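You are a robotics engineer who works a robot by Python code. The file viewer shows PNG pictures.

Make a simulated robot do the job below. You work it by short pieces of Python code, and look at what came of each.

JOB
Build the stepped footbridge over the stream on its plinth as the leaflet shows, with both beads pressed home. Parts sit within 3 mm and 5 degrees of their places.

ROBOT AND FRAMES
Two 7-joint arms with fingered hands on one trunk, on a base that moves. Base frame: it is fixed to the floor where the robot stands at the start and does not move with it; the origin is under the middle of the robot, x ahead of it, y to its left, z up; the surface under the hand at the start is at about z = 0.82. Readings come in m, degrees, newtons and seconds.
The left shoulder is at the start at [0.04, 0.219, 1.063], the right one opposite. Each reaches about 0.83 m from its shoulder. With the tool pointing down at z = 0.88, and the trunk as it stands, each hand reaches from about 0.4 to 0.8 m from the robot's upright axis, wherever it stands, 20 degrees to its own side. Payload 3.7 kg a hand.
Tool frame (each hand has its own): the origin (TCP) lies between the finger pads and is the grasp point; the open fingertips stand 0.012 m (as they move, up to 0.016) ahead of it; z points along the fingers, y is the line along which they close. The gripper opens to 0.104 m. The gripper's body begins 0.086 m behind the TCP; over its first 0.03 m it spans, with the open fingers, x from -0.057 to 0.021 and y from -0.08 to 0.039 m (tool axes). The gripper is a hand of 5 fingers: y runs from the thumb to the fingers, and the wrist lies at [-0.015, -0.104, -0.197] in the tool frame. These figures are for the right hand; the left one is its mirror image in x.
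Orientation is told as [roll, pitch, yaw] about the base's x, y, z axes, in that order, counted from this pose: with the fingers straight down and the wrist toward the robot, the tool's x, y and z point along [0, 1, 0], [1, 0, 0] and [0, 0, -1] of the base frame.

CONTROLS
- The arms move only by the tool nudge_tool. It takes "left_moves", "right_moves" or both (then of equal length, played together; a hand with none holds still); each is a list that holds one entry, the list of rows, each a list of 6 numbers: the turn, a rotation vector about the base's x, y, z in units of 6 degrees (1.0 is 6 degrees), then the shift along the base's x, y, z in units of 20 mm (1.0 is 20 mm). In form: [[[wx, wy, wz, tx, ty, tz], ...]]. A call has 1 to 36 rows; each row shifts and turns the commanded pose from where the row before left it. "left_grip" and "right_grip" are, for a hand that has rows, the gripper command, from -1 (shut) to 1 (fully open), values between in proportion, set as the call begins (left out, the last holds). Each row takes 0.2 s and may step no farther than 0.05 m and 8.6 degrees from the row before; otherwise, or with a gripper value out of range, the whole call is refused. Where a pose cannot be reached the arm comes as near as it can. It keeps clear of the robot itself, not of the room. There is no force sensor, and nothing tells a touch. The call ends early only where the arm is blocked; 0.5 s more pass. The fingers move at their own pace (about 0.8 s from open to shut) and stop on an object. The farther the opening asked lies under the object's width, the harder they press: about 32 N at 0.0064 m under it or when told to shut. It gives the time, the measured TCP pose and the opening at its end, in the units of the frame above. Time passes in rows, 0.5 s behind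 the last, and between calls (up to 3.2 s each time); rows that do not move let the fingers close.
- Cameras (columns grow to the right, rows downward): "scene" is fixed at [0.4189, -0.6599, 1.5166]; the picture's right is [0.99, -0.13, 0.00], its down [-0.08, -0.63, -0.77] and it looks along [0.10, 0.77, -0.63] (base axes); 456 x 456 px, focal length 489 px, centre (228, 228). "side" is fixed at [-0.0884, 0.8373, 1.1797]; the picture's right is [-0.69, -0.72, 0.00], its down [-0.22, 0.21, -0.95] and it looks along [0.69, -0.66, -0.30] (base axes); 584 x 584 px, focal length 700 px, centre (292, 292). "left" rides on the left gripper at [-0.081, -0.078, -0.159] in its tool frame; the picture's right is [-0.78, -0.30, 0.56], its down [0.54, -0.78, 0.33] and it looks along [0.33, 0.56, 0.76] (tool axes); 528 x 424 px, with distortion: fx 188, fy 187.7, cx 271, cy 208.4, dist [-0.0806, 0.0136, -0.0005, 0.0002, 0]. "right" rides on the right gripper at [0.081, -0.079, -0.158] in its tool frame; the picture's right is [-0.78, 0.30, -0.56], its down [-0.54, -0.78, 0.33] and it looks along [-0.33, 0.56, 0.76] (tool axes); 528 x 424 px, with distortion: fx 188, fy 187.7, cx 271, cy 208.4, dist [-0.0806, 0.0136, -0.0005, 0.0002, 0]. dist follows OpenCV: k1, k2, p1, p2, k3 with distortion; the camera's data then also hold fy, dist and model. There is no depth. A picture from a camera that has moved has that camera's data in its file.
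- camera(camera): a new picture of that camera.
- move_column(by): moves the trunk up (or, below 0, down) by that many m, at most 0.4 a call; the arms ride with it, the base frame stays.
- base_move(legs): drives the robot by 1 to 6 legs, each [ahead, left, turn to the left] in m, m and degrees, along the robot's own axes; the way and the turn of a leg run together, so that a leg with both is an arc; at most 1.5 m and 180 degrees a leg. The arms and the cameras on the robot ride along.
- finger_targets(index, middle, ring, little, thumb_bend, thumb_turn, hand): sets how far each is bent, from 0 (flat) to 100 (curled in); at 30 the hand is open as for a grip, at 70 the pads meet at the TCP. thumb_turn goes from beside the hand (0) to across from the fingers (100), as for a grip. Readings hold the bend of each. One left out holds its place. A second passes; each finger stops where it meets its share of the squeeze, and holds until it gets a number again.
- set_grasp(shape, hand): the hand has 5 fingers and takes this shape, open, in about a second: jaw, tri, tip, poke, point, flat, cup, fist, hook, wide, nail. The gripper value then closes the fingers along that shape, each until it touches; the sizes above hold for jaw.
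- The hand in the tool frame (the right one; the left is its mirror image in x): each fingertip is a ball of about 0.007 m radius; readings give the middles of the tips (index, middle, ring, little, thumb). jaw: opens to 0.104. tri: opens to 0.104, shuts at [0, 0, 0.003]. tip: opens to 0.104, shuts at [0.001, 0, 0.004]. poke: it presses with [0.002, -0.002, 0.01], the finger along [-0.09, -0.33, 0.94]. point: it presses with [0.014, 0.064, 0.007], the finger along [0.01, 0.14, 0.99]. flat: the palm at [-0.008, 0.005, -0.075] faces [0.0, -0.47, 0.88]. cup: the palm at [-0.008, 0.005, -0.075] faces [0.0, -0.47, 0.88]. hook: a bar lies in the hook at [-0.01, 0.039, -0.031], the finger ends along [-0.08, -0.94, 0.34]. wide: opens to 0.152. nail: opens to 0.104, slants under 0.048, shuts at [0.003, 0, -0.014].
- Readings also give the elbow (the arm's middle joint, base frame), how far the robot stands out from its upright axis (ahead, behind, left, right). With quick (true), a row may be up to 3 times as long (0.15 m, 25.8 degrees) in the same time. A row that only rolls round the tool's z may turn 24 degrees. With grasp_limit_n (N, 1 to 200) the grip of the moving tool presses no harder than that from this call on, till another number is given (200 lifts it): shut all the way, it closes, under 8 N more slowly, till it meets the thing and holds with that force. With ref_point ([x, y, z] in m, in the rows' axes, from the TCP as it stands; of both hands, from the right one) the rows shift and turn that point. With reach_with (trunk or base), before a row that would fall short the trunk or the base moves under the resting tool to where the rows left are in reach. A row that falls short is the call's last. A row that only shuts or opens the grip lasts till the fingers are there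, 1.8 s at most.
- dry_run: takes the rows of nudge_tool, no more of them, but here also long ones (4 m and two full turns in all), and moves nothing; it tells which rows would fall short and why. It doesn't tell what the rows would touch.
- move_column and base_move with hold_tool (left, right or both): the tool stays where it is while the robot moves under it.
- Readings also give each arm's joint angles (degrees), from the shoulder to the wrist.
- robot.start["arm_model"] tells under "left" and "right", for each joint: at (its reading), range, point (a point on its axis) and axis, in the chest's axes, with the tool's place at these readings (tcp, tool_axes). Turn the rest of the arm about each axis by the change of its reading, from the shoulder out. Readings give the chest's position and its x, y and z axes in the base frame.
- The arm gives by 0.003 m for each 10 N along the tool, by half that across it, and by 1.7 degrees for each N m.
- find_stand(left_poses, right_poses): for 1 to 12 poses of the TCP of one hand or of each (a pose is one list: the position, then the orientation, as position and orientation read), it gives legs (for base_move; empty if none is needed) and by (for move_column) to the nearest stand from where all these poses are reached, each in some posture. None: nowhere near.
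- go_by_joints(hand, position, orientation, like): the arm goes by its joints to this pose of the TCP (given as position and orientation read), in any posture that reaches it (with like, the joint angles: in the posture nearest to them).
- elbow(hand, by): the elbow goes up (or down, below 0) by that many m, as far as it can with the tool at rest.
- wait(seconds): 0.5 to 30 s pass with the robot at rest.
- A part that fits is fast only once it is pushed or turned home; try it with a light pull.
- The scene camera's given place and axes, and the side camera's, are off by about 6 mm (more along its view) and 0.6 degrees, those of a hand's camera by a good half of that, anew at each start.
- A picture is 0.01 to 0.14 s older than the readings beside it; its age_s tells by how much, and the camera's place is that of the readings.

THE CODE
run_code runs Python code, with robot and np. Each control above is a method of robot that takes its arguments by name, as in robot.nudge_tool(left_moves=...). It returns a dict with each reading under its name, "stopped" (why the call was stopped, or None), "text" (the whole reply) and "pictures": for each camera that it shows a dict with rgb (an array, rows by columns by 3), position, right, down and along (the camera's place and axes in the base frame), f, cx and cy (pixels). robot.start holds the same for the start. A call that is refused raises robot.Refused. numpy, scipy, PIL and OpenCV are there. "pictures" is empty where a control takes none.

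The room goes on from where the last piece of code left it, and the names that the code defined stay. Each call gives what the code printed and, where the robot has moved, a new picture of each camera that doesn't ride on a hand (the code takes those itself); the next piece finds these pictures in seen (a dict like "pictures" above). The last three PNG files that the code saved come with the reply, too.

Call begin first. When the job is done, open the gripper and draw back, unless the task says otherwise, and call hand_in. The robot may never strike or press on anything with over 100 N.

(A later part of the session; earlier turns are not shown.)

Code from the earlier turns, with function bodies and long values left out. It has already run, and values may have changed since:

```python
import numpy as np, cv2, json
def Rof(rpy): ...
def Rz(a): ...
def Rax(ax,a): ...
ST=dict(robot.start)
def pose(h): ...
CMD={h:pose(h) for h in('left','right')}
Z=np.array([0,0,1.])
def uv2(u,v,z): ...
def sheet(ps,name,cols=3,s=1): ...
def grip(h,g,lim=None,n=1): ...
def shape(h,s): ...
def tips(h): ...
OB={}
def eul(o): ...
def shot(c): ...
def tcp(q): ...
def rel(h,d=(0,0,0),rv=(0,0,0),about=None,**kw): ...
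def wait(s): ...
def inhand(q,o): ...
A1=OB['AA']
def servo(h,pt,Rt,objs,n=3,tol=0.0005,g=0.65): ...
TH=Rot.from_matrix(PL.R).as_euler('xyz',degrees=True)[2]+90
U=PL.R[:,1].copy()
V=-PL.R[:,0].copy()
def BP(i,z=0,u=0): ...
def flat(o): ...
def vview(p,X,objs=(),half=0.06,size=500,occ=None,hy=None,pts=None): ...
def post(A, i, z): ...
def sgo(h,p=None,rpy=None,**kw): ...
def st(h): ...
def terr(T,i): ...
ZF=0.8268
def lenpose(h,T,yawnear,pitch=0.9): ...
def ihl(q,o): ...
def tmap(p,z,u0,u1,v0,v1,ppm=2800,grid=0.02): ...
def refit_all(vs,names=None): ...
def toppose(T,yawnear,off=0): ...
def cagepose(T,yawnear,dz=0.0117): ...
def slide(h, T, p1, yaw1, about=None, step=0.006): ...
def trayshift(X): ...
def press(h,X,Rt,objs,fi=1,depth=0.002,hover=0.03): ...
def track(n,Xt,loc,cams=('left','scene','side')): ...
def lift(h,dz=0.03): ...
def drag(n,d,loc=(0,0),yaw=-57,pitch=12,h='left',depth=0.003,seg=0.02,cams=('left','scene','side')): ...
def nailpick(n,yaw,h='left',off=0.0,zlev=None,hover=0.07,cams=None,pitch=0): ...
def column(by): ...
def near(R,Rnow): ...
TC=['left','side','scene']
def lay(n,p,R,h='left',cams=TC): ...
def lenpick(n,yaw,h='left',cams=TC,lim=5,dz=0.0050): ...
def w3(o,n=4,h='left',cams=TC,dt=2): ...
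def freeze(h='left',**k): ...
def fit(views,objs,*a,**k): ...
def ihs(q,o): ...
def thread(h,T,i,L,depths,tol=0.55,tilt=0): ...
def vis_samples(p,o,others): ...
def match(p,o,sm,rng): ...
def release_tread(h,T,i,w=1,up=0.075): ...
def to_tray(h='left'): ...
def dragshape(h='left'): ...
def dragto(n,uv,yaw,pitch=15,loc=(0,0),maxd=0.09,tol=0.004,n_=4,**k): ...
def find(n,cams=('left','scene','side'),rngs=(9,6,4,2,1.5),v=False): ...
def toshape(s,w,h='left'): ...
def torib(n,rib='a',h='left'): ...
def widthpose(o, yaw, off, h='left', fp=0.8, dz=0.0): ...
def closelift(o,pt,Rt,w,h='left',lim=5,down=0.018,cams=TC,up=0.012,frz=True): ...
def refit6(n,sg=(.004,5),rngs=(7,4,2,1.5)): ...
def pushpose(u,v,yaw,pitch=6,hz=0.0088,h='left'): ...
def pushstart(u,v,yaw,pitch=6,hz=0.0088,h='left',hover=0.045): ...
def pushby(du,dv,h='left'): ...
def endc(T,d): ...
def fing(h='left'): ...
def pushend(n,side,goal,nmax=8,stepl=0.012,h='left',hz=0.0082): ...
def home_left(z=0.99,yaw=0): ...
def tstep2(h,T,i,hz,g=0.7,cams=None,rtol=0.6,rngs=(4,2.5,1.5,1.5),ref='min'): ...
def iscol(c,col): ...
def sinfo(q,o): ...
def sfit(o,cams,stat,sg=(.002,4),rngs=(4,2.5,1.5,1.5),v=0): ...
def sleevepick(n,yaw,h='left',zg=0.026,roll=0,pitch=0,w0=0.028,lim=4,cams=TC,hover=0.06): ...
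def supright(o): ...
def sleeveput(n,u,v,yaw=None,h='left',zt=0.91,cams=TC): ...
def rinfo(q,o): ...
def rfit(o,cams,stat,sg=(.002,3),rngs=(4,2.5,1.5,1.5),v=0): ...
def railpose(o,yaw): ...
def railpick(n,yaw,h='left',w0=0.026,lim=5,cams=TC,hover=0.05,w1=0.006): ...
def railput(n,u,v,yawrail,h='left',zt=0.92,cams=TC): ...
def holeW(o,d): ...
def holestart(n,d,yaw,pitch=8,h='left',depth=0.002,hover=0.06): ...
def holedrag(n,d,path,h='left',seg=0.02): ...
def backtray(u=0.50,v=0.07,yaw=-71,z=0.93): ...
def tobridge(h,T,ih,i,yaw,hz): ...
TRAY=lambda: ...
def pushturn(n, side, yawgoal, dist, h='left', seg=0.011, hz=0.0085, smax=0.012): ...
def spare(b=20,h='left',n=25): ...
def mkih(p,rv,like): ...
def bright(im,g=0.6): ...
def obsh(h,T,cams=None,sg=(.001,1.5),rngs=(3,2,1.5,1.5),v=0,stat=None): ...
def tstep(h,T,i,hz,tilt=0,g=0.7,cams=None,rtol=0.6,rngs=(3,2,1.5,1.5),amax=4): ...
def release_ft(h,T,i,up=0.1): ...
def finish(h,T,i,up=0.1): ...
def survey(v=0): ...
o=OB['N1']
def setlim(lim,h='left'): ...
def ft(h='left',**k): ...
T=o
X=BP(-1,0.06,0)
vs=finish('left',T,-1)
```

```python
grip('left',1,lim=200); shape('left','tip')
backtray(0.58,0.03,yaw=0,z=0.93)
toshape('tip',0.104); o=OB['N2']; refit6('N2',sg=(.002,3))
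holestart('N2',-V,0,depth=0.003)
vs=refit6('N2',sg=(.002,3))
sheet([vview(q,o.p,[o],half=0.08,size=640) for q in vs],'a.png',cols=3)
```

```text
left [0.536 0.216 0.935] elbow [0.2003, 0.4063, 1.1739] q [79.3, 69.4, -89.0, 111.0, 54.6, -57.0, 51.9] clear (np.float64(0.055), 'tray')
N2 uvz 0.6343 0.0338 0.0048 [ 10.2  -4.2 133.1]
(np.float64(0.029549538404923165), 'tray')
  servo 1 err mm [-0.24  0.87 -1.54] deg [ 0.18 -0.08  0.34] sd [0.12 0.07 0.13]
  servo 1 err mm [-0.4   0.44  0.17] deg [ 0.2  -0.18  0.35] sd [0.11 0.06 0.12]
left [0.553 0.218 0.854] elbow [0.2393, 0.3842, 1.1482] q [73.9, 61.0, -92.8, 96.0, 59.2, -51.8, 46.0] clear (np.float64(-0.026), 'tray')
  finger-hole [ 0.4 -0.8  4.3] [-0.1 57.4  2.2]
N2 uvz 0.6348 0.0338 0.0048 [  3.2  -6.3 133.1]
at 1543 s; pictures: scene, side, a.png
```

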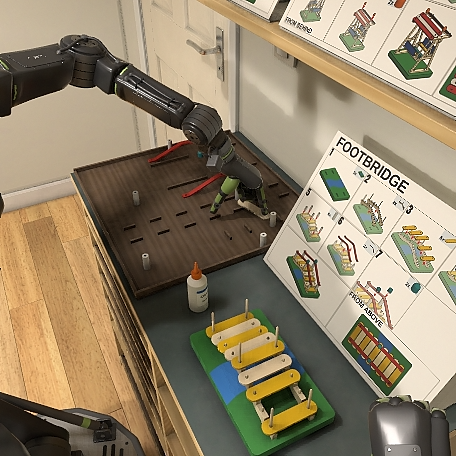

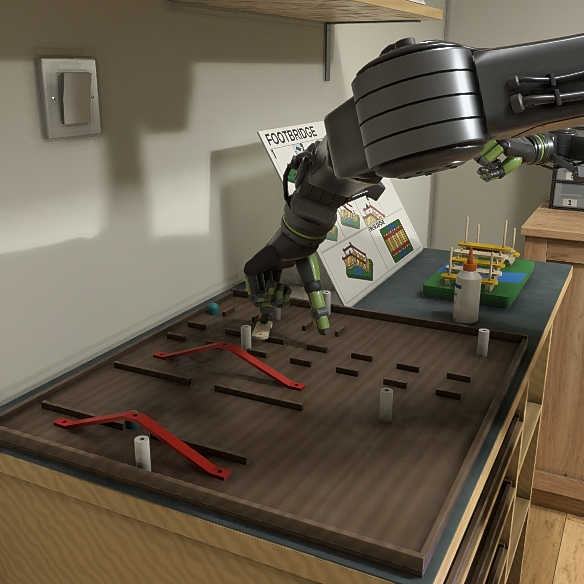

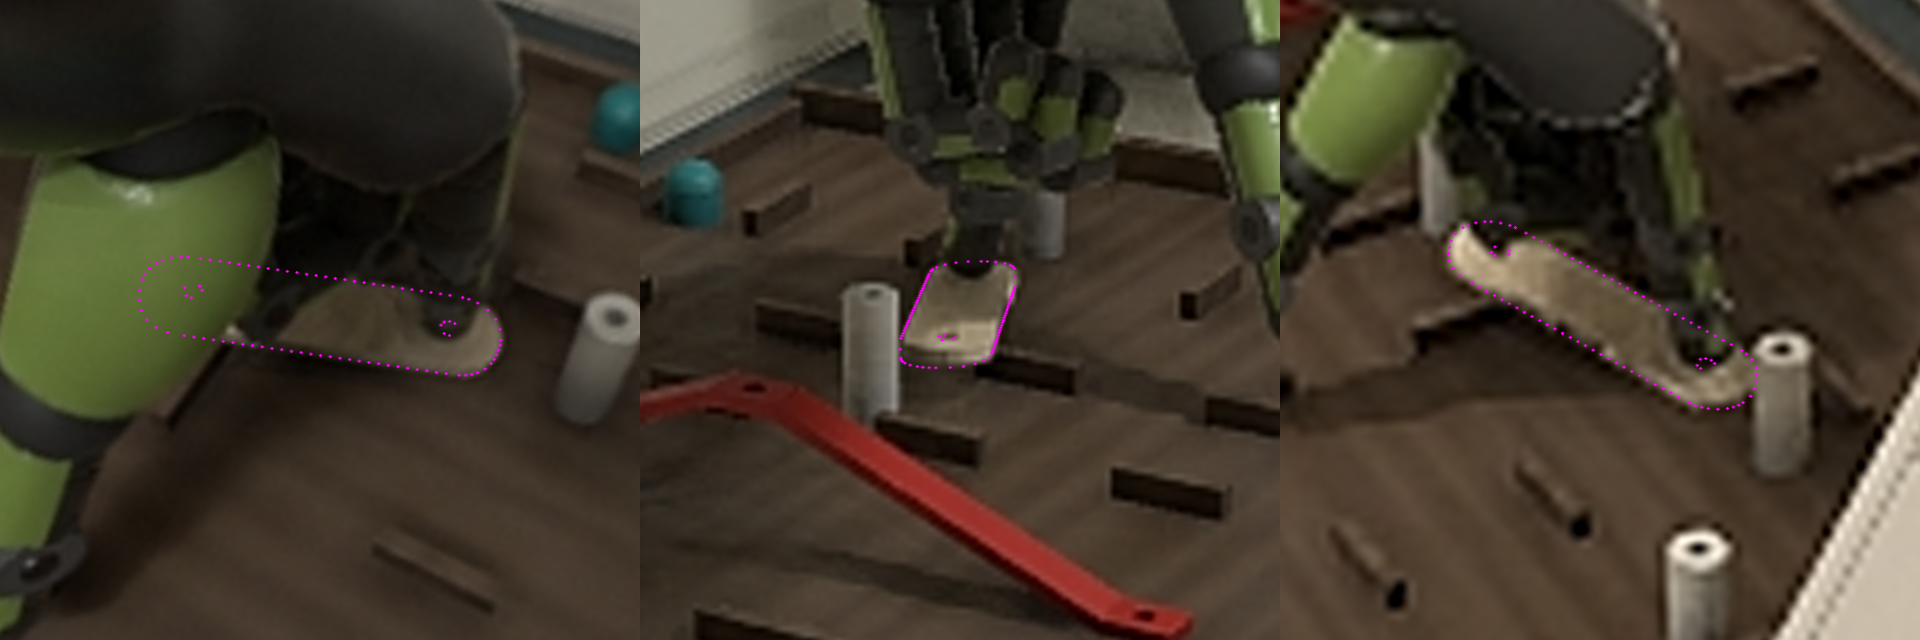

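```python
sgn=np.sign(o.R[:,0]@-V)
def drag6(o,sgn,path,h='left',seg=0.009):
    for (u,v) in path:
        for k in range(12):
            hw=o.W([0.032*sgn,0,0.004]); m=uv2(u,v,0)-hw; m[2]=0; L=np.linalg.norm(m)
            if L<0.003: break
            m*=min(1,seg/L); rel(h,m,step=0.003,v=False)
            ax=o.R[:,0]*sgn; lat=m-ax*(ax@m); o.R=Rz(np.degrees(np.cross(ax,lat)[2]/0.055))@o.R; o.p=hw+m-o.R@np.array([0.032*sgn,0,0.004])
            vs=[shot(c) for c in TC]; fit(vs,TRAY(),{o:[.003,.003,.003,5,4,5]},v=0,rngs=(6,4,2.5,1.5,1.5))
            hw2=o.W([0.032*sgn,0,0.004]); t,R=tcp(vs[0]); e=t+R@tips(h)[0]-hw2; dS=np.linalg.norm((o.W([-0.034*sgn,0,0])-OB['S1'].p)[:2])-0.0175
            print('  hole',round(hw2@U,4),round(hw2@V,4),eul(o),'off',(e*1000).round(1),'tip y',round(tips(h)[0,1]*1000),'gap S1',round(dS*1000,1))
            if np.linalg.norm(e[:2])>0.0065 or dS<0.002: print('stop'); return vs
    return vs
vs=drag6(o,sgn,[(0.625,0.001),(0.608,0.004)])
sheet([vview(q,o.p,[o],half=0.08,size=640) for q in vs],'a.png',cols=3)
```

```text
hole 0.6427 0.0045 [ -0.5  -6.8 131.8] off [-1.7 -1.2  5.4] tip y 59 gap S1 12.5
  hole 0.6413 0.0042 [ -7.5  -7.4 133. ] off [-9.1 -6.1  4. ] tip y 59 gap S1 13.8
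stop
at 1545 s; pictures: scene, side, a.png
```

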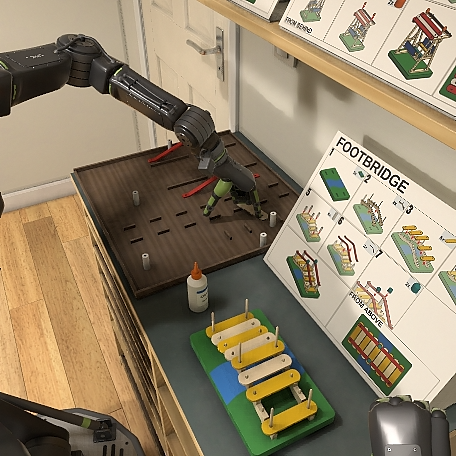

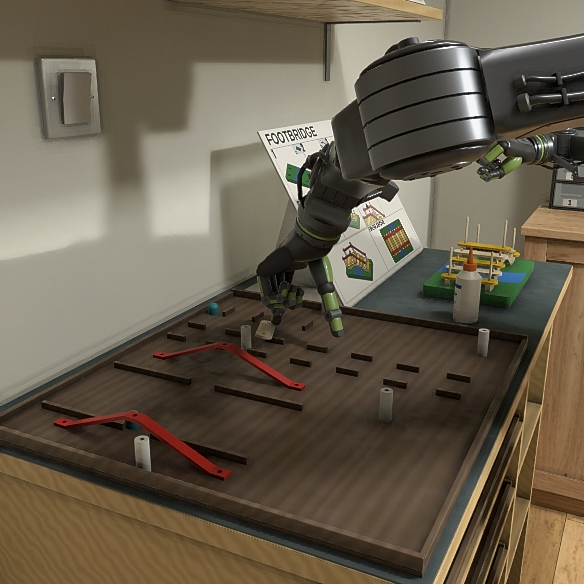

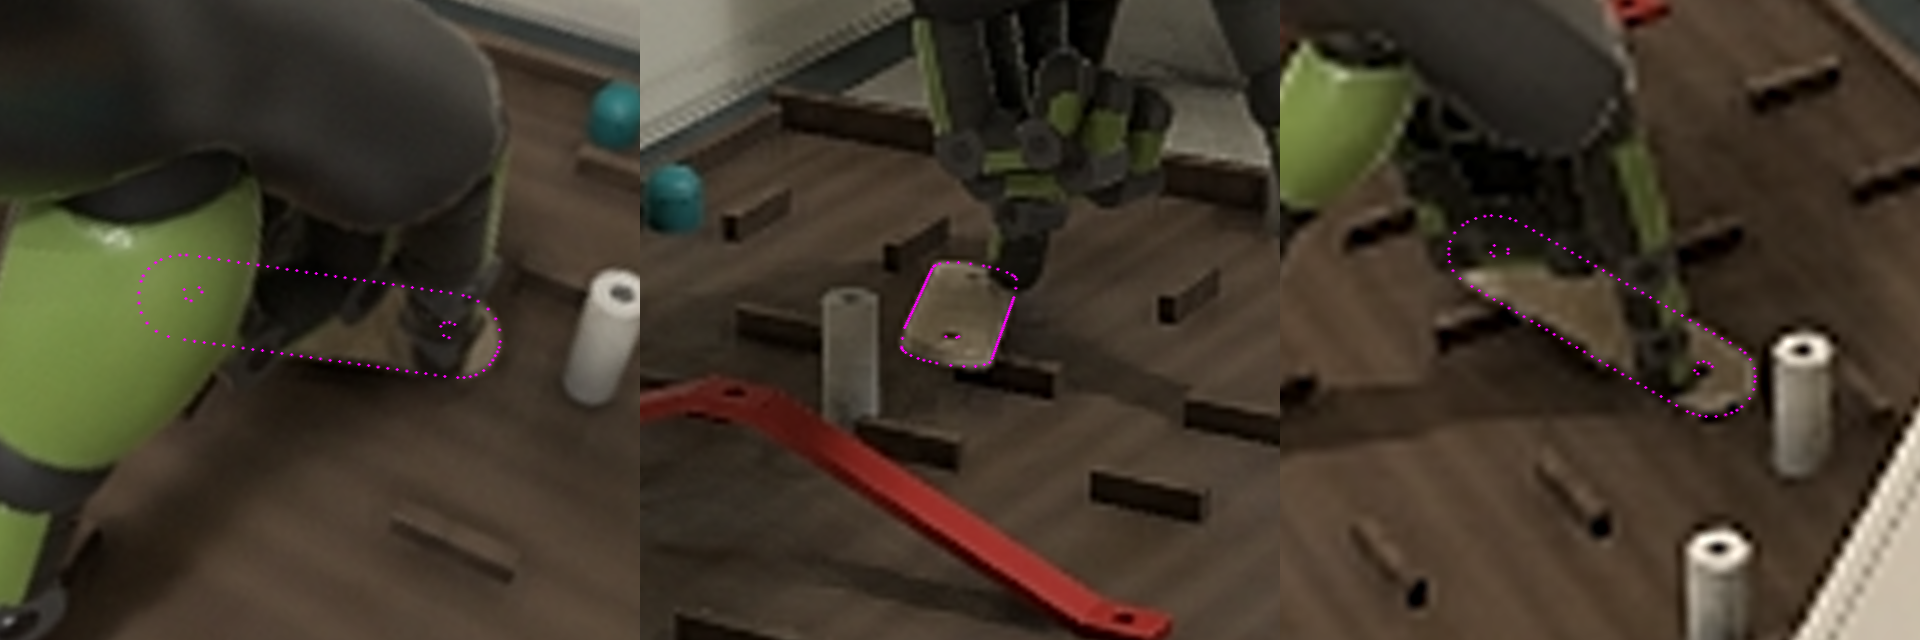

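```python
lift('left',0.05); vs=refit6('N2',sg=(.003,8))
def nax(o,side):
    nrm=o.R[:,1]*np.sign(o.R[:,1]@side); nrm[2]=0; nrm/=np.linalg.norm(nrm); return nrm,np.cross(Z,nrm)
nrm,ax=nax(o,U); s=o.p+0.0195*nrm+0.002*ax; print(s@U,s@V)
pushstart(s@U,s@V,TH,pitch=8,hz=0.009)
def push6(o,side,soff,n,seg=0.01,h='left',hz=0.0088,vmax=0.043):
    for k in range(n):
        nrm,ax=nax(o,side); vs=[shot(c) for c in TC]; fit(vs,TRAY(),v=0); t,R=tcp(vs[0]); f=t+R@tips(h)[0]
        tg=o.p+soff*ax+0.0175*nrm
        if tg@V>vmax: tg=tg-ax*(tg@V-vmax)/(ax@V)
        m=tg-f; m[2]=np.clip(ZF+hz-f[2],-0.001,0.001)*0.5
        rel(h,m-(seg+0.0015)*nrm,step=0.004,v=False); s_=(tg-o.p)@ax; o.p=o.p-seg*nrm*0.9; o.R=Rz(np.degrees(s_*seg/(0.026**2+s_*s_))*0.7)@o.R
        vs=[shot(c) for c in TC]; fit(vs,TRAY(),{o:[.004,.004,.003,6,4,6]},v=0,rngs=(8,5,3,2,1.5)); print('  s',round(s_*1000,1),round(o.p@U,4),round(o.p@V,4),round((o.p[2]-ZF)*1000,1),eul(o),'fz',round((f[2]-ZF)*1000,1))
    return vs
vs=push6(o,U,0.010,3)
sheet([vview(q,o.p,[o],half=0.08,size=640) for q in vs],'a.png',cols=3)
```

```text
N2 uvz 0.6297 0.0376 0.0055 [  9.6  -5.5 136.9]
0.6458525806092839 0.048695846152717236
  servo 2 err mm [-0.19  1.19 -1.64] deg [0.09 0.1  0.38] sd [0.1  0.09 0.12]
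  servo 1 err mm [-0.12  0.83 -0.35] deg [0.08 0.13 0.36] sd [0.1  0.07 0.12]
  s -3.4 0.6275 0.035 6.7 [ 37.7   0.2 128.5] fz 8.4
  s 2.4 0.6194 0.0368 9.8 [ 50.8  -0.7 115.6] fz 9.9
  s 4.1 0.6025 0.0347 0.4 [ 49.3   3.2 117.6] fz 9.8
at 1564 s; pictures: scene, side, a.png
```

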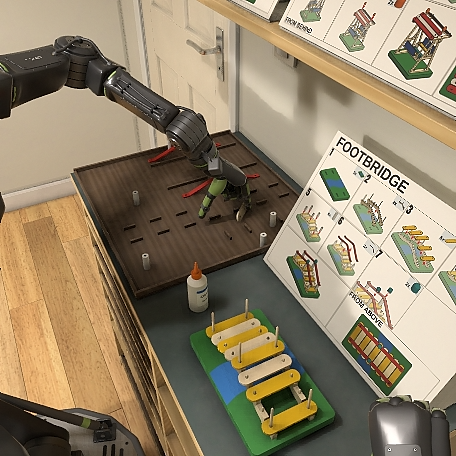

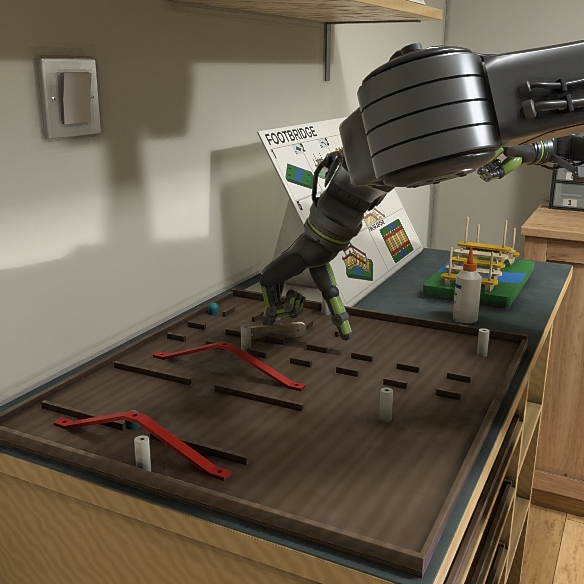

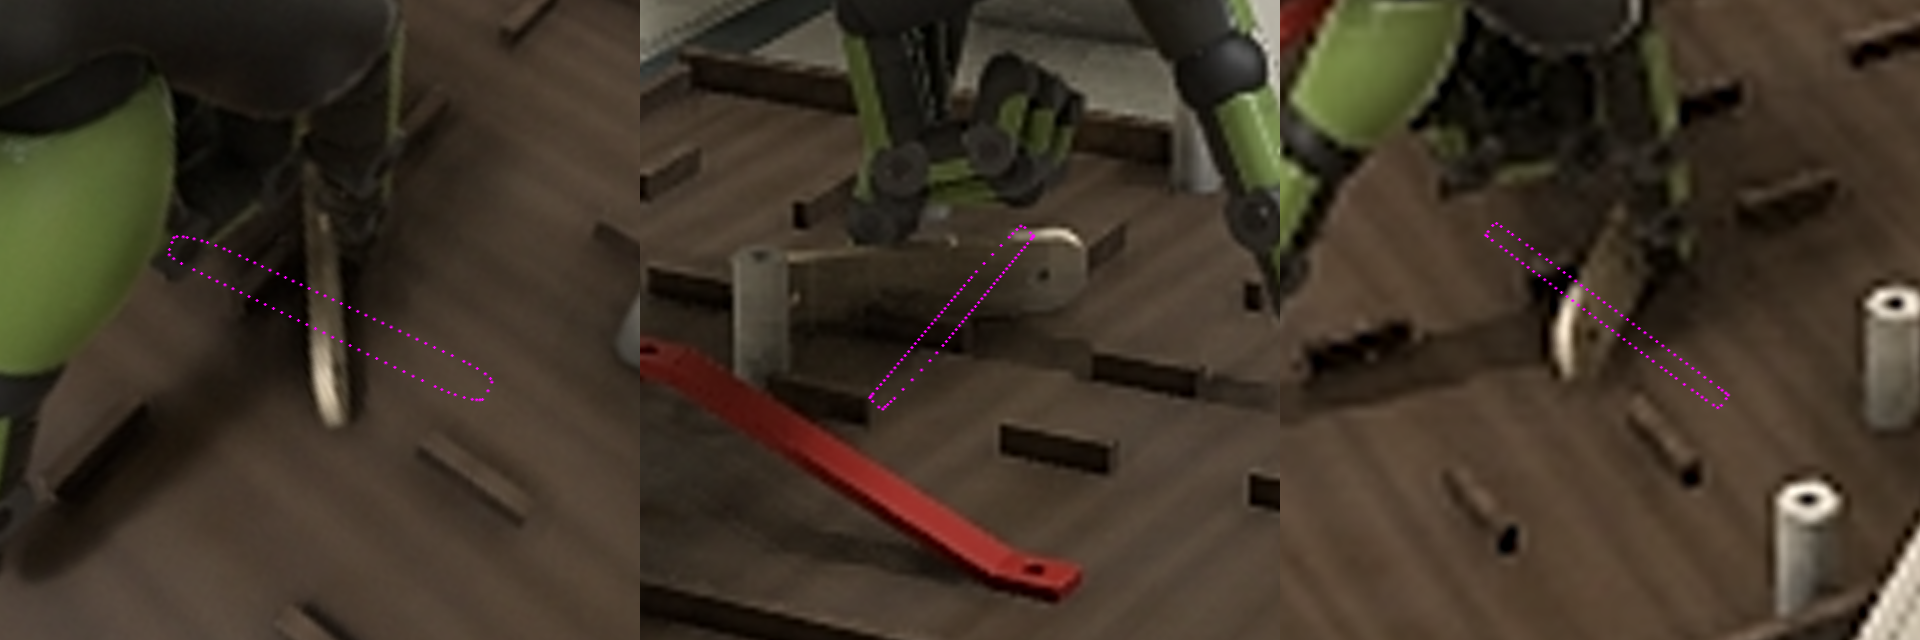

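```python
o.gone=True
vs=[shot(c) for c in TC]; fit(vs,TRAY(),v=1); t,R=tcp(vs[0]); f=t+R@tips('left')[0]; print('finger',f@U,f@V,f[2]-ZF,tips('left')[0],'cmd-read',(CMD['left'][0]-pose('left')[0])*1000)
best=[]
for hd in(35,45,55):
  for roll in(70,90,110):
    o.R=Rz(TH+hd)@Rax([1,0,0],roll); o.p=uv2(0.618,0.045,ZF+0.014); v2=[dict(q) for q in vs]
    for q in v2: q['sig']=(0.0001,0.02)
    fit(v2,[o],{o:[.01,.01,.006,15,10,15]},v=0,rngs=(10,8,6,4,3,2,1.5)); best.append((o.sd[:3].sum(),o.p.copy(),o.R.copy())); print(hd,roll,round(o.p@U,4),round(o.p@V,4),round(o.p[2]-ZF,4),eul(o),o.sd.round(2))
best.sort(key=lambda b:b[0]); o.p,o.R=best[0][1:]
sheet([bright(vview(q,o.p,[o],half=0.07,size=640),0.75) for q in vs],'a.png',cols=3)
```

```text
fit 0r:53/208(0.11) 0w:51/51(0.14) 0w:50/51(0.17) 1r:172/209(0.19) 1r:189/209(0.20) 1w:37/45(0.10) 1w:3/53(0.22) 1w:19/52(0.29) 1w:42/52(0.16) 1w:51/52(0.11) 1w:43/53(0.19) 2r:110/209(0.19) 2r:90/209(0.20) 2w:53/53(0.16) 2w:47/53(0.19) 2w:54/54(0.20) 2w:54/54(0.11) 2w:15/39(0.71)
finger 0.6261238771931159 0.04167287362128296 0.009421365298849849 [0.0003 0.0595 0.0015] cmd-read [-0.2488  4.4884 -6.8137]
35 70 0.6067 0.0415 0.0315 [86.9  0.2 60.7] [0.49 0.21 0.24 0.75 0.4  0.36]
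35 90 0.61 0.0452 0.0248 [ 87.  -15.3  61.8] [0.42 0.31 0.22 0.75 0.4  0.56]
35 110 0.6102 0.0446 0.0129 [97.4 -0.  64.1] [0.29 0.34 0.4  0.72 0.75 0.65]
45 70 0.6102 0.0455 0.0249 [ 86.9 -15.3  62. ] [0.36 0.28 0.22 0.75 0.41 0.48]
45 90 0.6109 0.0453 0.0163 [97.7 -1.6 64.1] [0.36 0.39 0.33 0.73 0.61 0.73]
45 110 0.6101 0.0446 0.0129 [97.4 -0.  64.3] [0.29 0.4  0.4  0.72 0.75 0.74]
55 70 0.6068 0.0417 0.0315 [87.   0.  60.8] [0.36 0.2  0.22 0.75 0.37 0.35]
55 90 0.6103 0.0451 0.0133 [97.3  0.3 64.8] [0.32 0.37 0.41 0.73 0.76 0.74]
55 110 0.6172 0.0362 0.0168 [-171.2    0.5   60.9] [0.51 0.21 0.34 1.91 0.3  0.48]
at 1564 s; pictures: a.png
```

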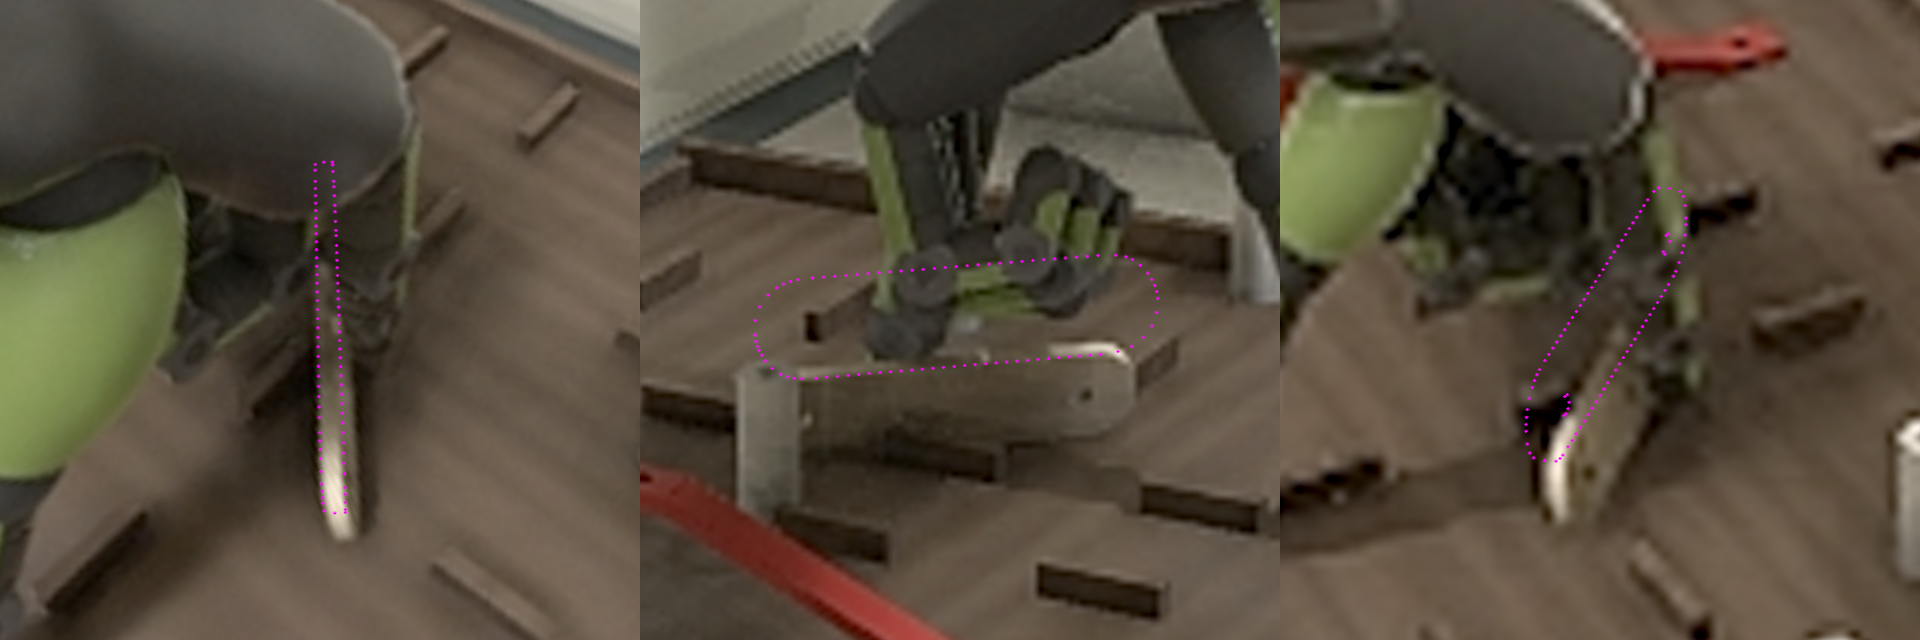

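```python
o.R=Rz(64.2)@Rax([1,0,0],95); o.p=uv2(0.6102,0.0446,ZF+0.0115)
def fit6(o,vs,sg=(.002,4),rngs=(3,2,1.5,1.5)):
    fit(vs,[x for x in TRAY() if x is not o]+[o],{o:[sg[0]]*3+[sg[1]]*3},v=0,rngs=rngs); print('  ',round(o.p@U,4),round(o.p@V,4),round(o.p[2]-ZF,4),eul(o),o.sd.round(2))
fit6(o,vs)
n_=(U-V)/np.sqrt(2)
rel('left',0.006*n_,step=0.001,v=False); wait(1); vs=[shot(c) for c in TC]; fit6(o,vs,rngs=(5,3,2,1.5))
sheet([bright(vview(q,o.p,[o],half=0.07,size=640),0.75) for q in vs],'a.png',cols=3)
```

```text
0.6098 0.0443 0.0149 [97.2 -4.1 64.4] [0.3  0.35 0.4  0.72 0.77 0.62]
   0.608 0.0451 0.0144 [106.8  -3.5  69.2] [0.25 0.38 0.47 1.44 0.89 0.67]
at 1567 s; pictures: scene, side, a.png
```

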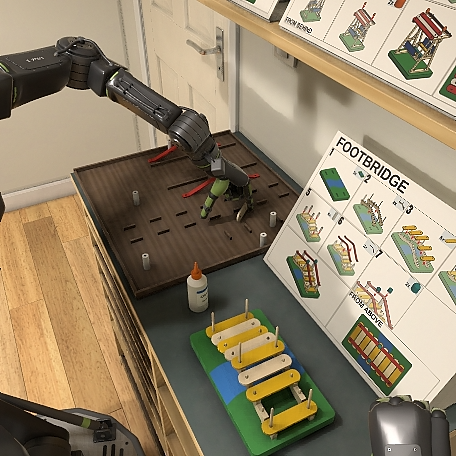

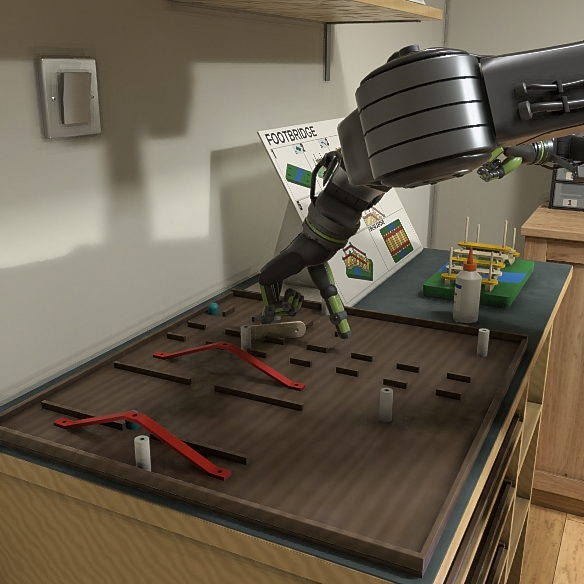

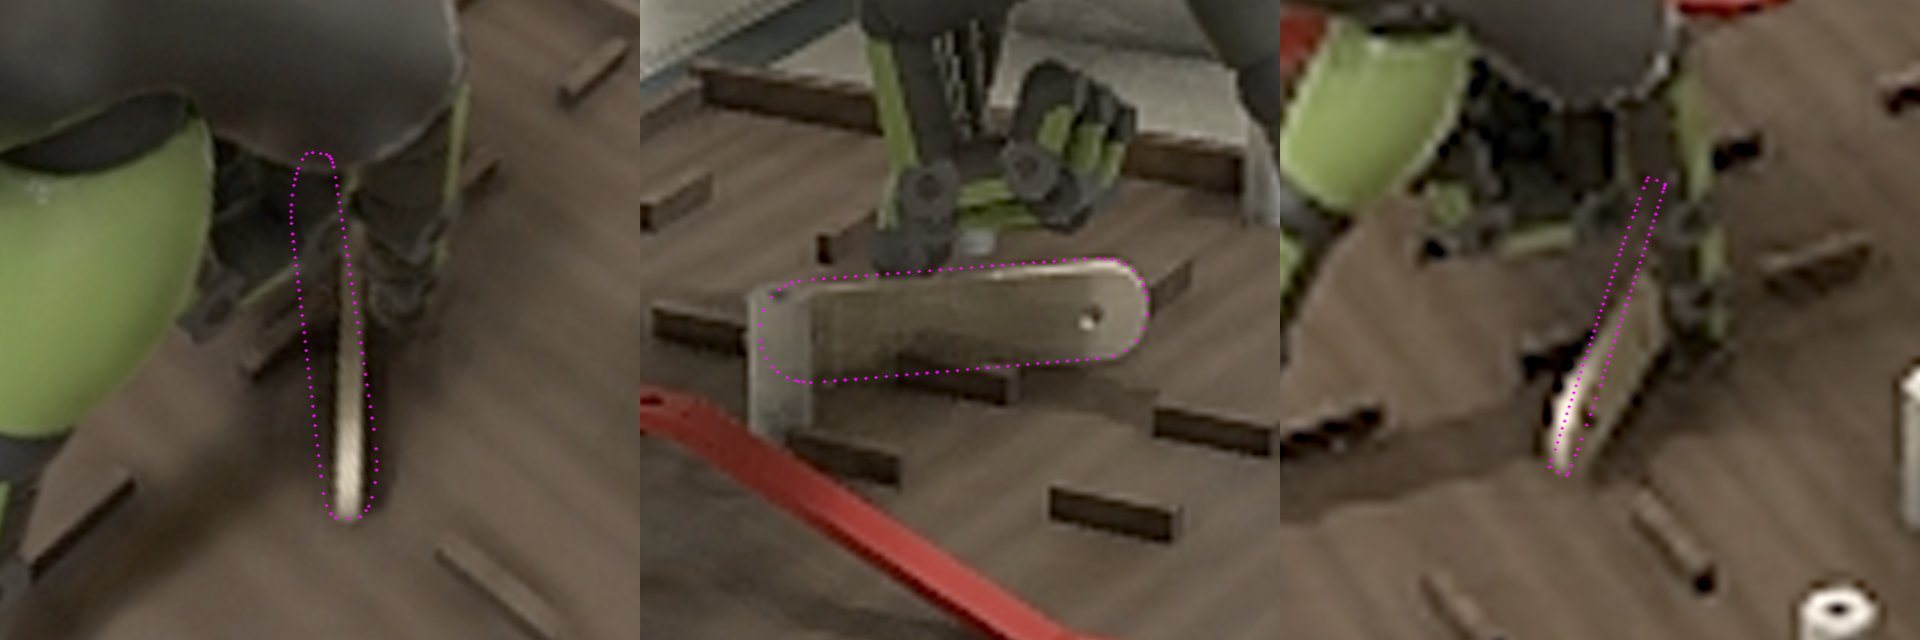

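```python
rel('left',0.004*n_,step=0.002,v=False); lift('left',0.06); toshape('tri',0.024)
sgo('left',uv2(0.608,0.04,0.90),(0,0,-26))
vs=[shot(c) for c in TC]
o.R=Rz(62)@Rax([1,0,0],90); o.p=uv2(0.6102,0.0446,ZF+0.011)
fit(vs,TRAY()+[o],{o:[.004,.004,.00001,.001,.001,4]},v=1,rngs=(5,3,2,1.5)); print(round(o.p@U,4),round(o.p@V,4),eul(o))
sheet([bright(vview(q,o.p,[o],half=0.07,size=640),0.75) for q in vs],'a.png',cols=3)
```

```text
fit 0r:204/209(0.12) 0w:53/53(0.15) 0w:50/50(0.12) 0w:51/53(0.11) 0w:50/85(0.83) 1r:169/209(0.22) 1r:188/209(0.21) 1w:40/45(0.12) 1w:42/47(0.19) 1w:46/52(0.22) 1w:43/52(0.15) 1w:51/52(0.13) 1w:42/53(0.20) 1w:56/74(1.10) 2r:127/209(0.15) 2r:178/209(0.24) 2w:54/54(0.22) 2w:53/53(0.16) 2w:46/53(0.21) 2w:54/54(0.19) 2w:54/54(0.12) 2w:16/39(0.32) 2w:49/97(1.13)
0.6101 0.0445 [90. -8. 62.]
at 1574 s; pictures: scene, side, a.png
```

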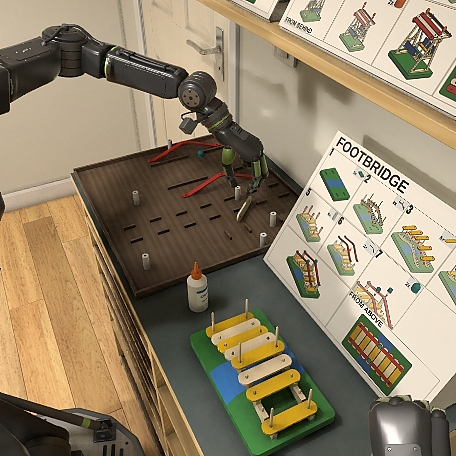

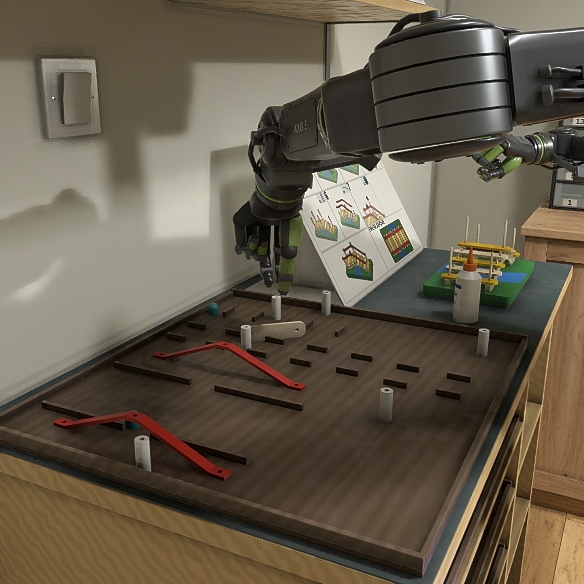

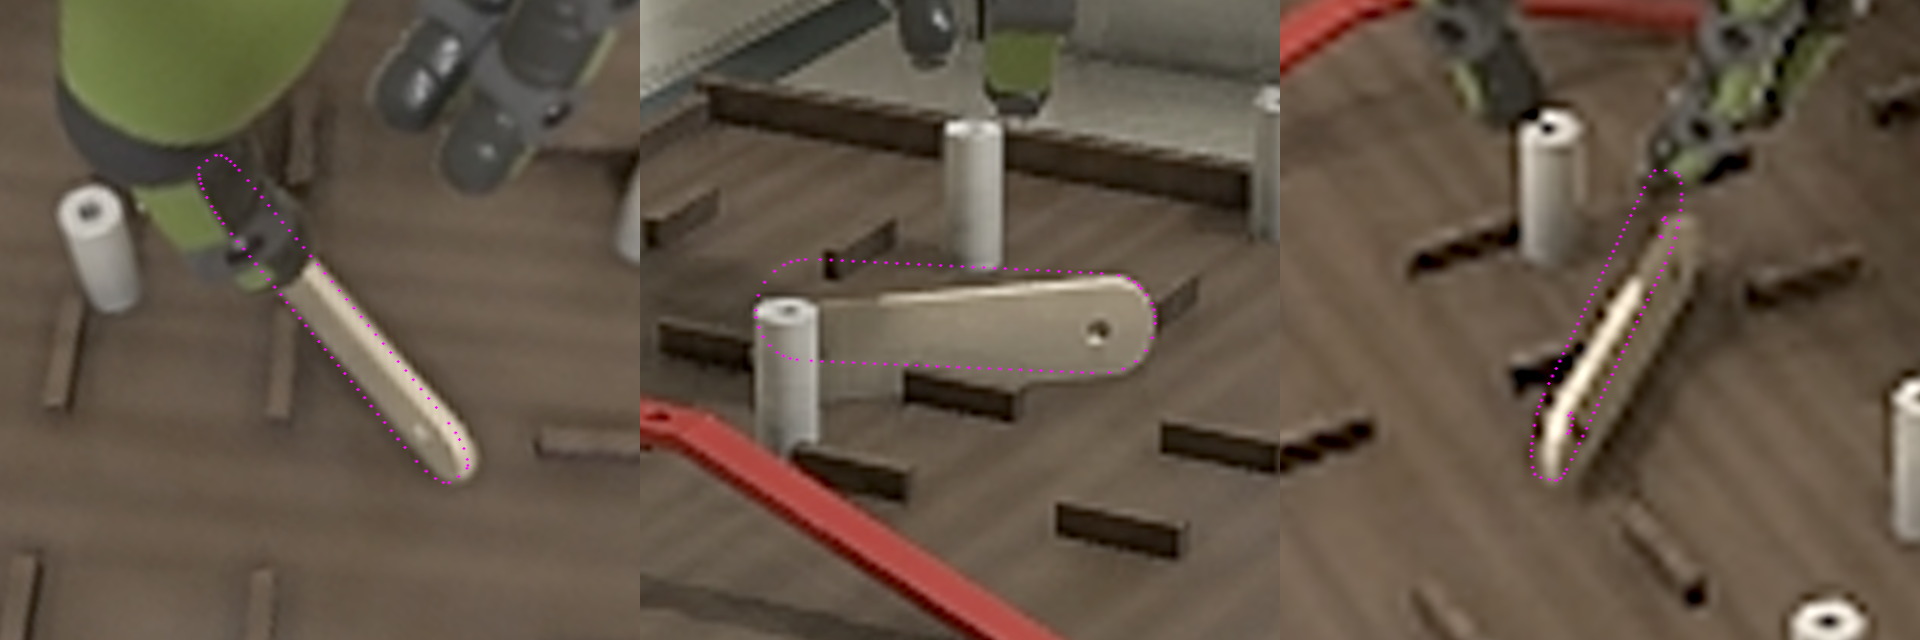

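```python
o.R=Rz(62)@Rax([1,0,0],90); o.p=uv2(0.6102,0.0446,ZF+0.011)
fit(vs,TRAY()+[o],{o:[.004,.00001,.004,.001,4,.001]},v=1,rngs=(5,3,2,1.5)); print(round(o.p@U,4),round(o.p@V,4),eul(o))
fit(vs,TRAY()+[o],{o:[.002,.002,.002,4,2,2]},v=0,rngs=(2,1.5)); print(round(o.p@U,4),round(o.p@V,4),o.p[2]-ZF,eul(o))
sheet([bright(vview(q,o.p,[o],half=0.07,size=640),0.75) for q in vs],'a.png',cols=3)
```

```text
fit 0r:203/209(0.12) 0w:53/53(0.17) 0w:50/50(0.10) 0w:51/53(0.11) 0w:52/86(0.08) 1r:171/209(0.23) 1r:188/209(0.21) 1w:41/45(0.12) 1w:48/53(0.18) 1w:46/52(0.21) 1w:42/52(0.14) 1w:51/52(0.13) 1w:43/53(0.20) 1w:45/67(0.27) 2r:125/209(0.14) 2r:178/209(0.24) 2w:54/54(0.24) 2w:53/53(0.14) 2w:46/53(0.17) 2w:54/54(0.18) 2w:54/54(0.10) 2w:14/39(0.27) 2w:47/96(0.08)
0.6118 0.042 [90.   0.  61.1]
0.6118 0.0421 0.011100426698526844 [89.6  0.5 60.9]
at 1574 s; pictures: a.png
```

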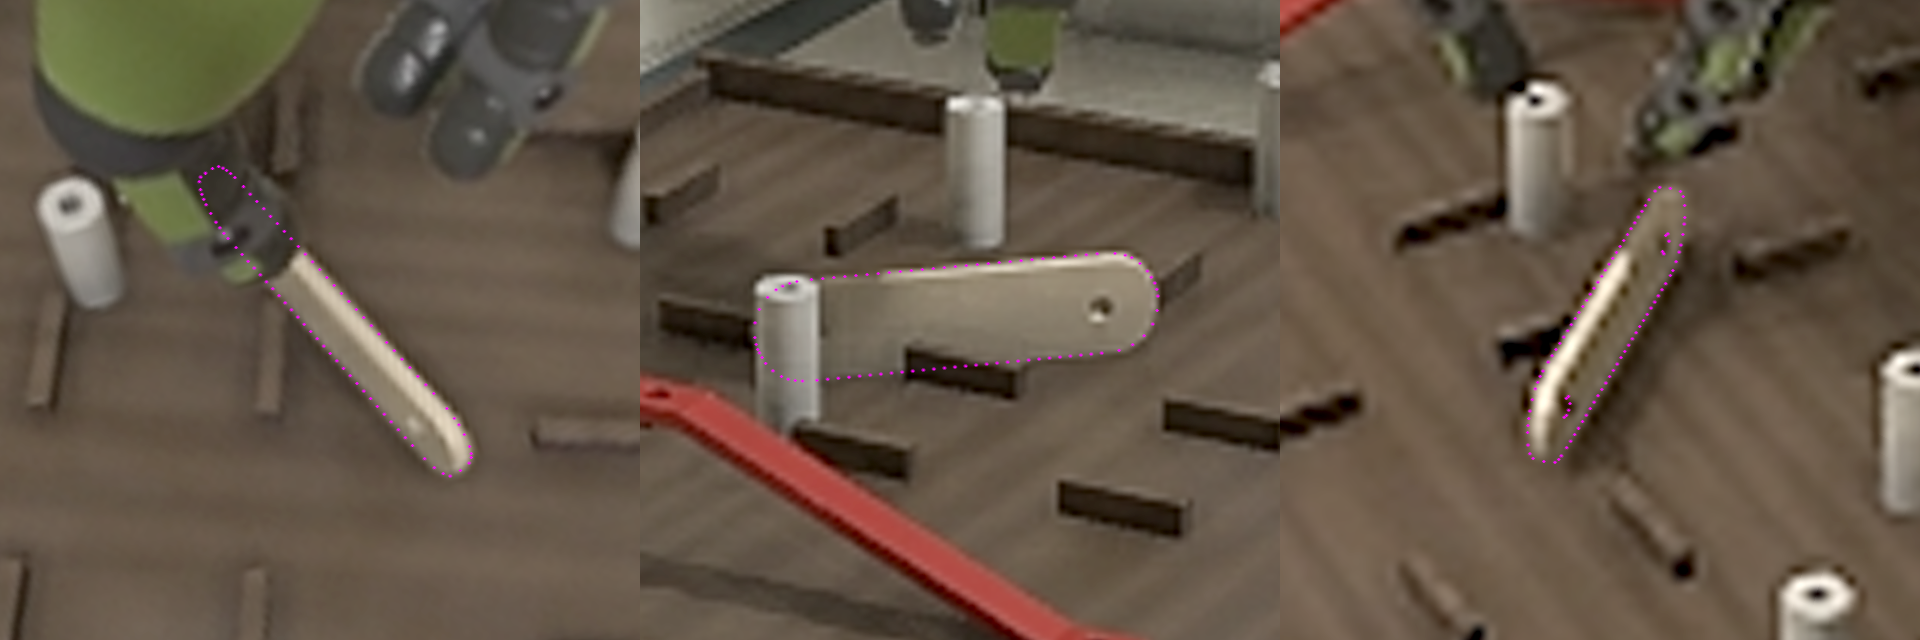

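```python
h='left'; o.R=Rz(61.1)@Rax([1,0,0],90); o.p[2]=ZF+0.011
Rt=Rof([0,0,61.1-90]); pt=o.W([0,0.0055,0.002])-Rt@np.array([0,-0.0004,0.004])
sgo(h,pt+0.02*Z,Rt,step=0.012); servo(h,pt+0.02*Z,Rt,TRAY()+[o],1,0.001); rel(h,(0,0,-0.02),step=0.007,v=False); servo(h,pt,Rt,TRAY()+[o],3,0.0005)
print((tips(h)[[0,1,4]]*1000).round(1).tolist())
grip(h,-1,lim=5); wait(1); print(ST['left_gripper_width'],(tips(h)[[0,1,4]]*1000).round(1).tolist())
vs=[shot(c) for c in TC]; fit6(o,vs); o.ih=inhand(vs[0],o)
rel(h,(0,0,0.012),step=0.004,v=False); freeze(); vs=obsh(h,o,TC,sg=(.002,4),stat=TRAY(),rngs=(5,3,2,1.5)); print(o.p[2]-ZF,eul(o),o.ih[0]*1000)
sheet([bright(vview(q,o.p,[o],half=0.07,size=640),0.75) for q in vs],'a.png',cols=3)
```

```text
servo 1 err mm [-0.11  0.06 -0.26] deg [-0.1  -0.34  0.19] sd [0.09 0.1  0.1 ]
  servo 2 err mm [-0.23  0.46  0.16] deg [-0.06  0.05  0.24] sd [0.08 0.09 0.09]
[[-8.8, 18.7, 3.8], [9.7, 18.8, 4.5], [0.0, -20.2, 3.3]]
0.0002 [[-8.9, 6.3, 5.2], [9.2, 6.9, 4.3], [0.1, -9.1, 3.0]]
   0.6093 0.0443 0.0142 [90. -6. 64.] [0.22 0.29 0.29 0.75 0.58 0.55]
0.02457846529966634 [94.1 -2.3 66.2] [ 0.1125 -7.5875  6.3876]
at 1582 s; pictures: scene, side, a.png
```

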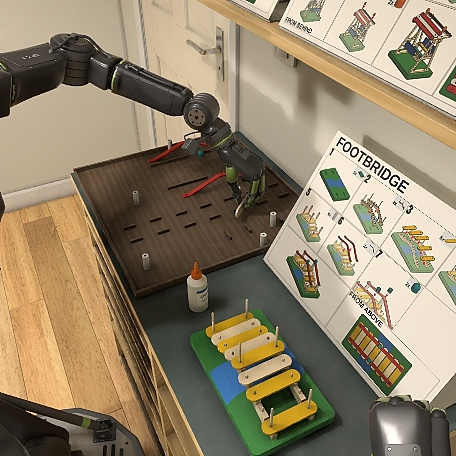

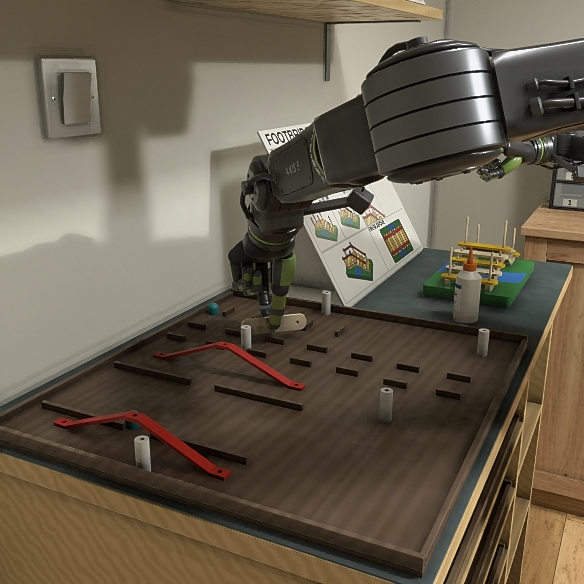

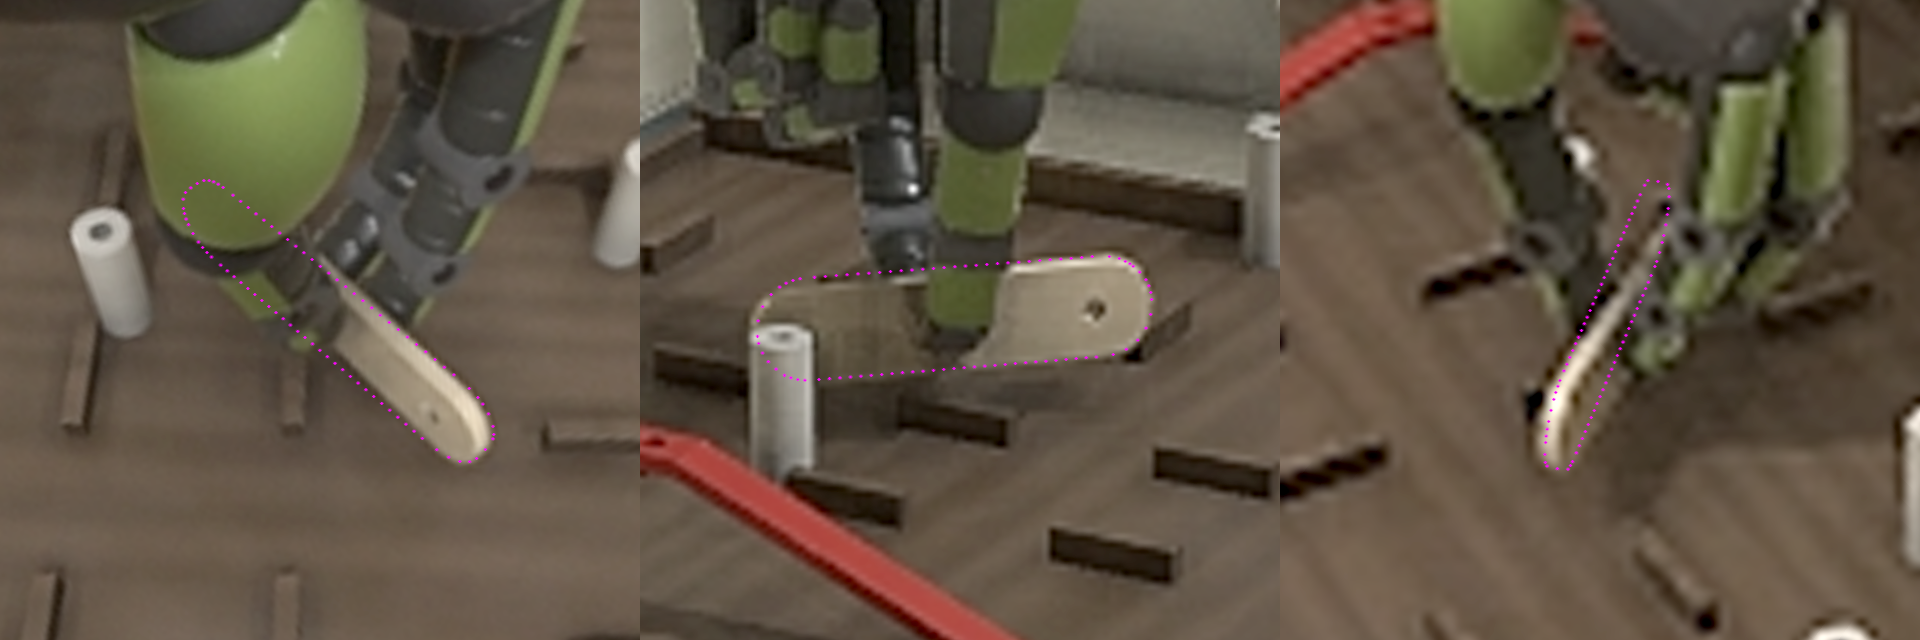

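```python
rel(h,(0,0,0.035),step=0.01,v=False)
R2_=Rof([0,0,-71]); p2=uv2(0.455,-0.035,pt[2])
sgo(h,np.r_[p2[:2],CMD[h][0][2]],R2_,astep=4); sgo(h,p2+0.016*Z,R2_,step=0.01)
servo(h,p2+0.012*Z,R2_,TRAY(),2,0.001)
vs=[shot(c) for c in TC]; o.R=Rz(TH)@Rax([1,0,0],90); o.p=uv2(0.455,-0.033,ZF+0.023); fit6(o,vs,sg=(.002,3),rngs=(4,3,2,1.5))
sheet([bright(vview(q,o.p,[o],half=0.07,size=640),0.75) for q in vs],'a.png',cols=3)
```

```text
servo 2 err mm [-0.2  -0.02 -0.37] deg [-0.22 -0.34  0.41] sd [0.09 0.32 0.64]
   0.4557 -0.0307 0.024 [91.2  1.6 18.6] [0.19 0.17 0.22 0.78 0.42 0.28]
at 1588 s; pictures: scene, side, a.png
```

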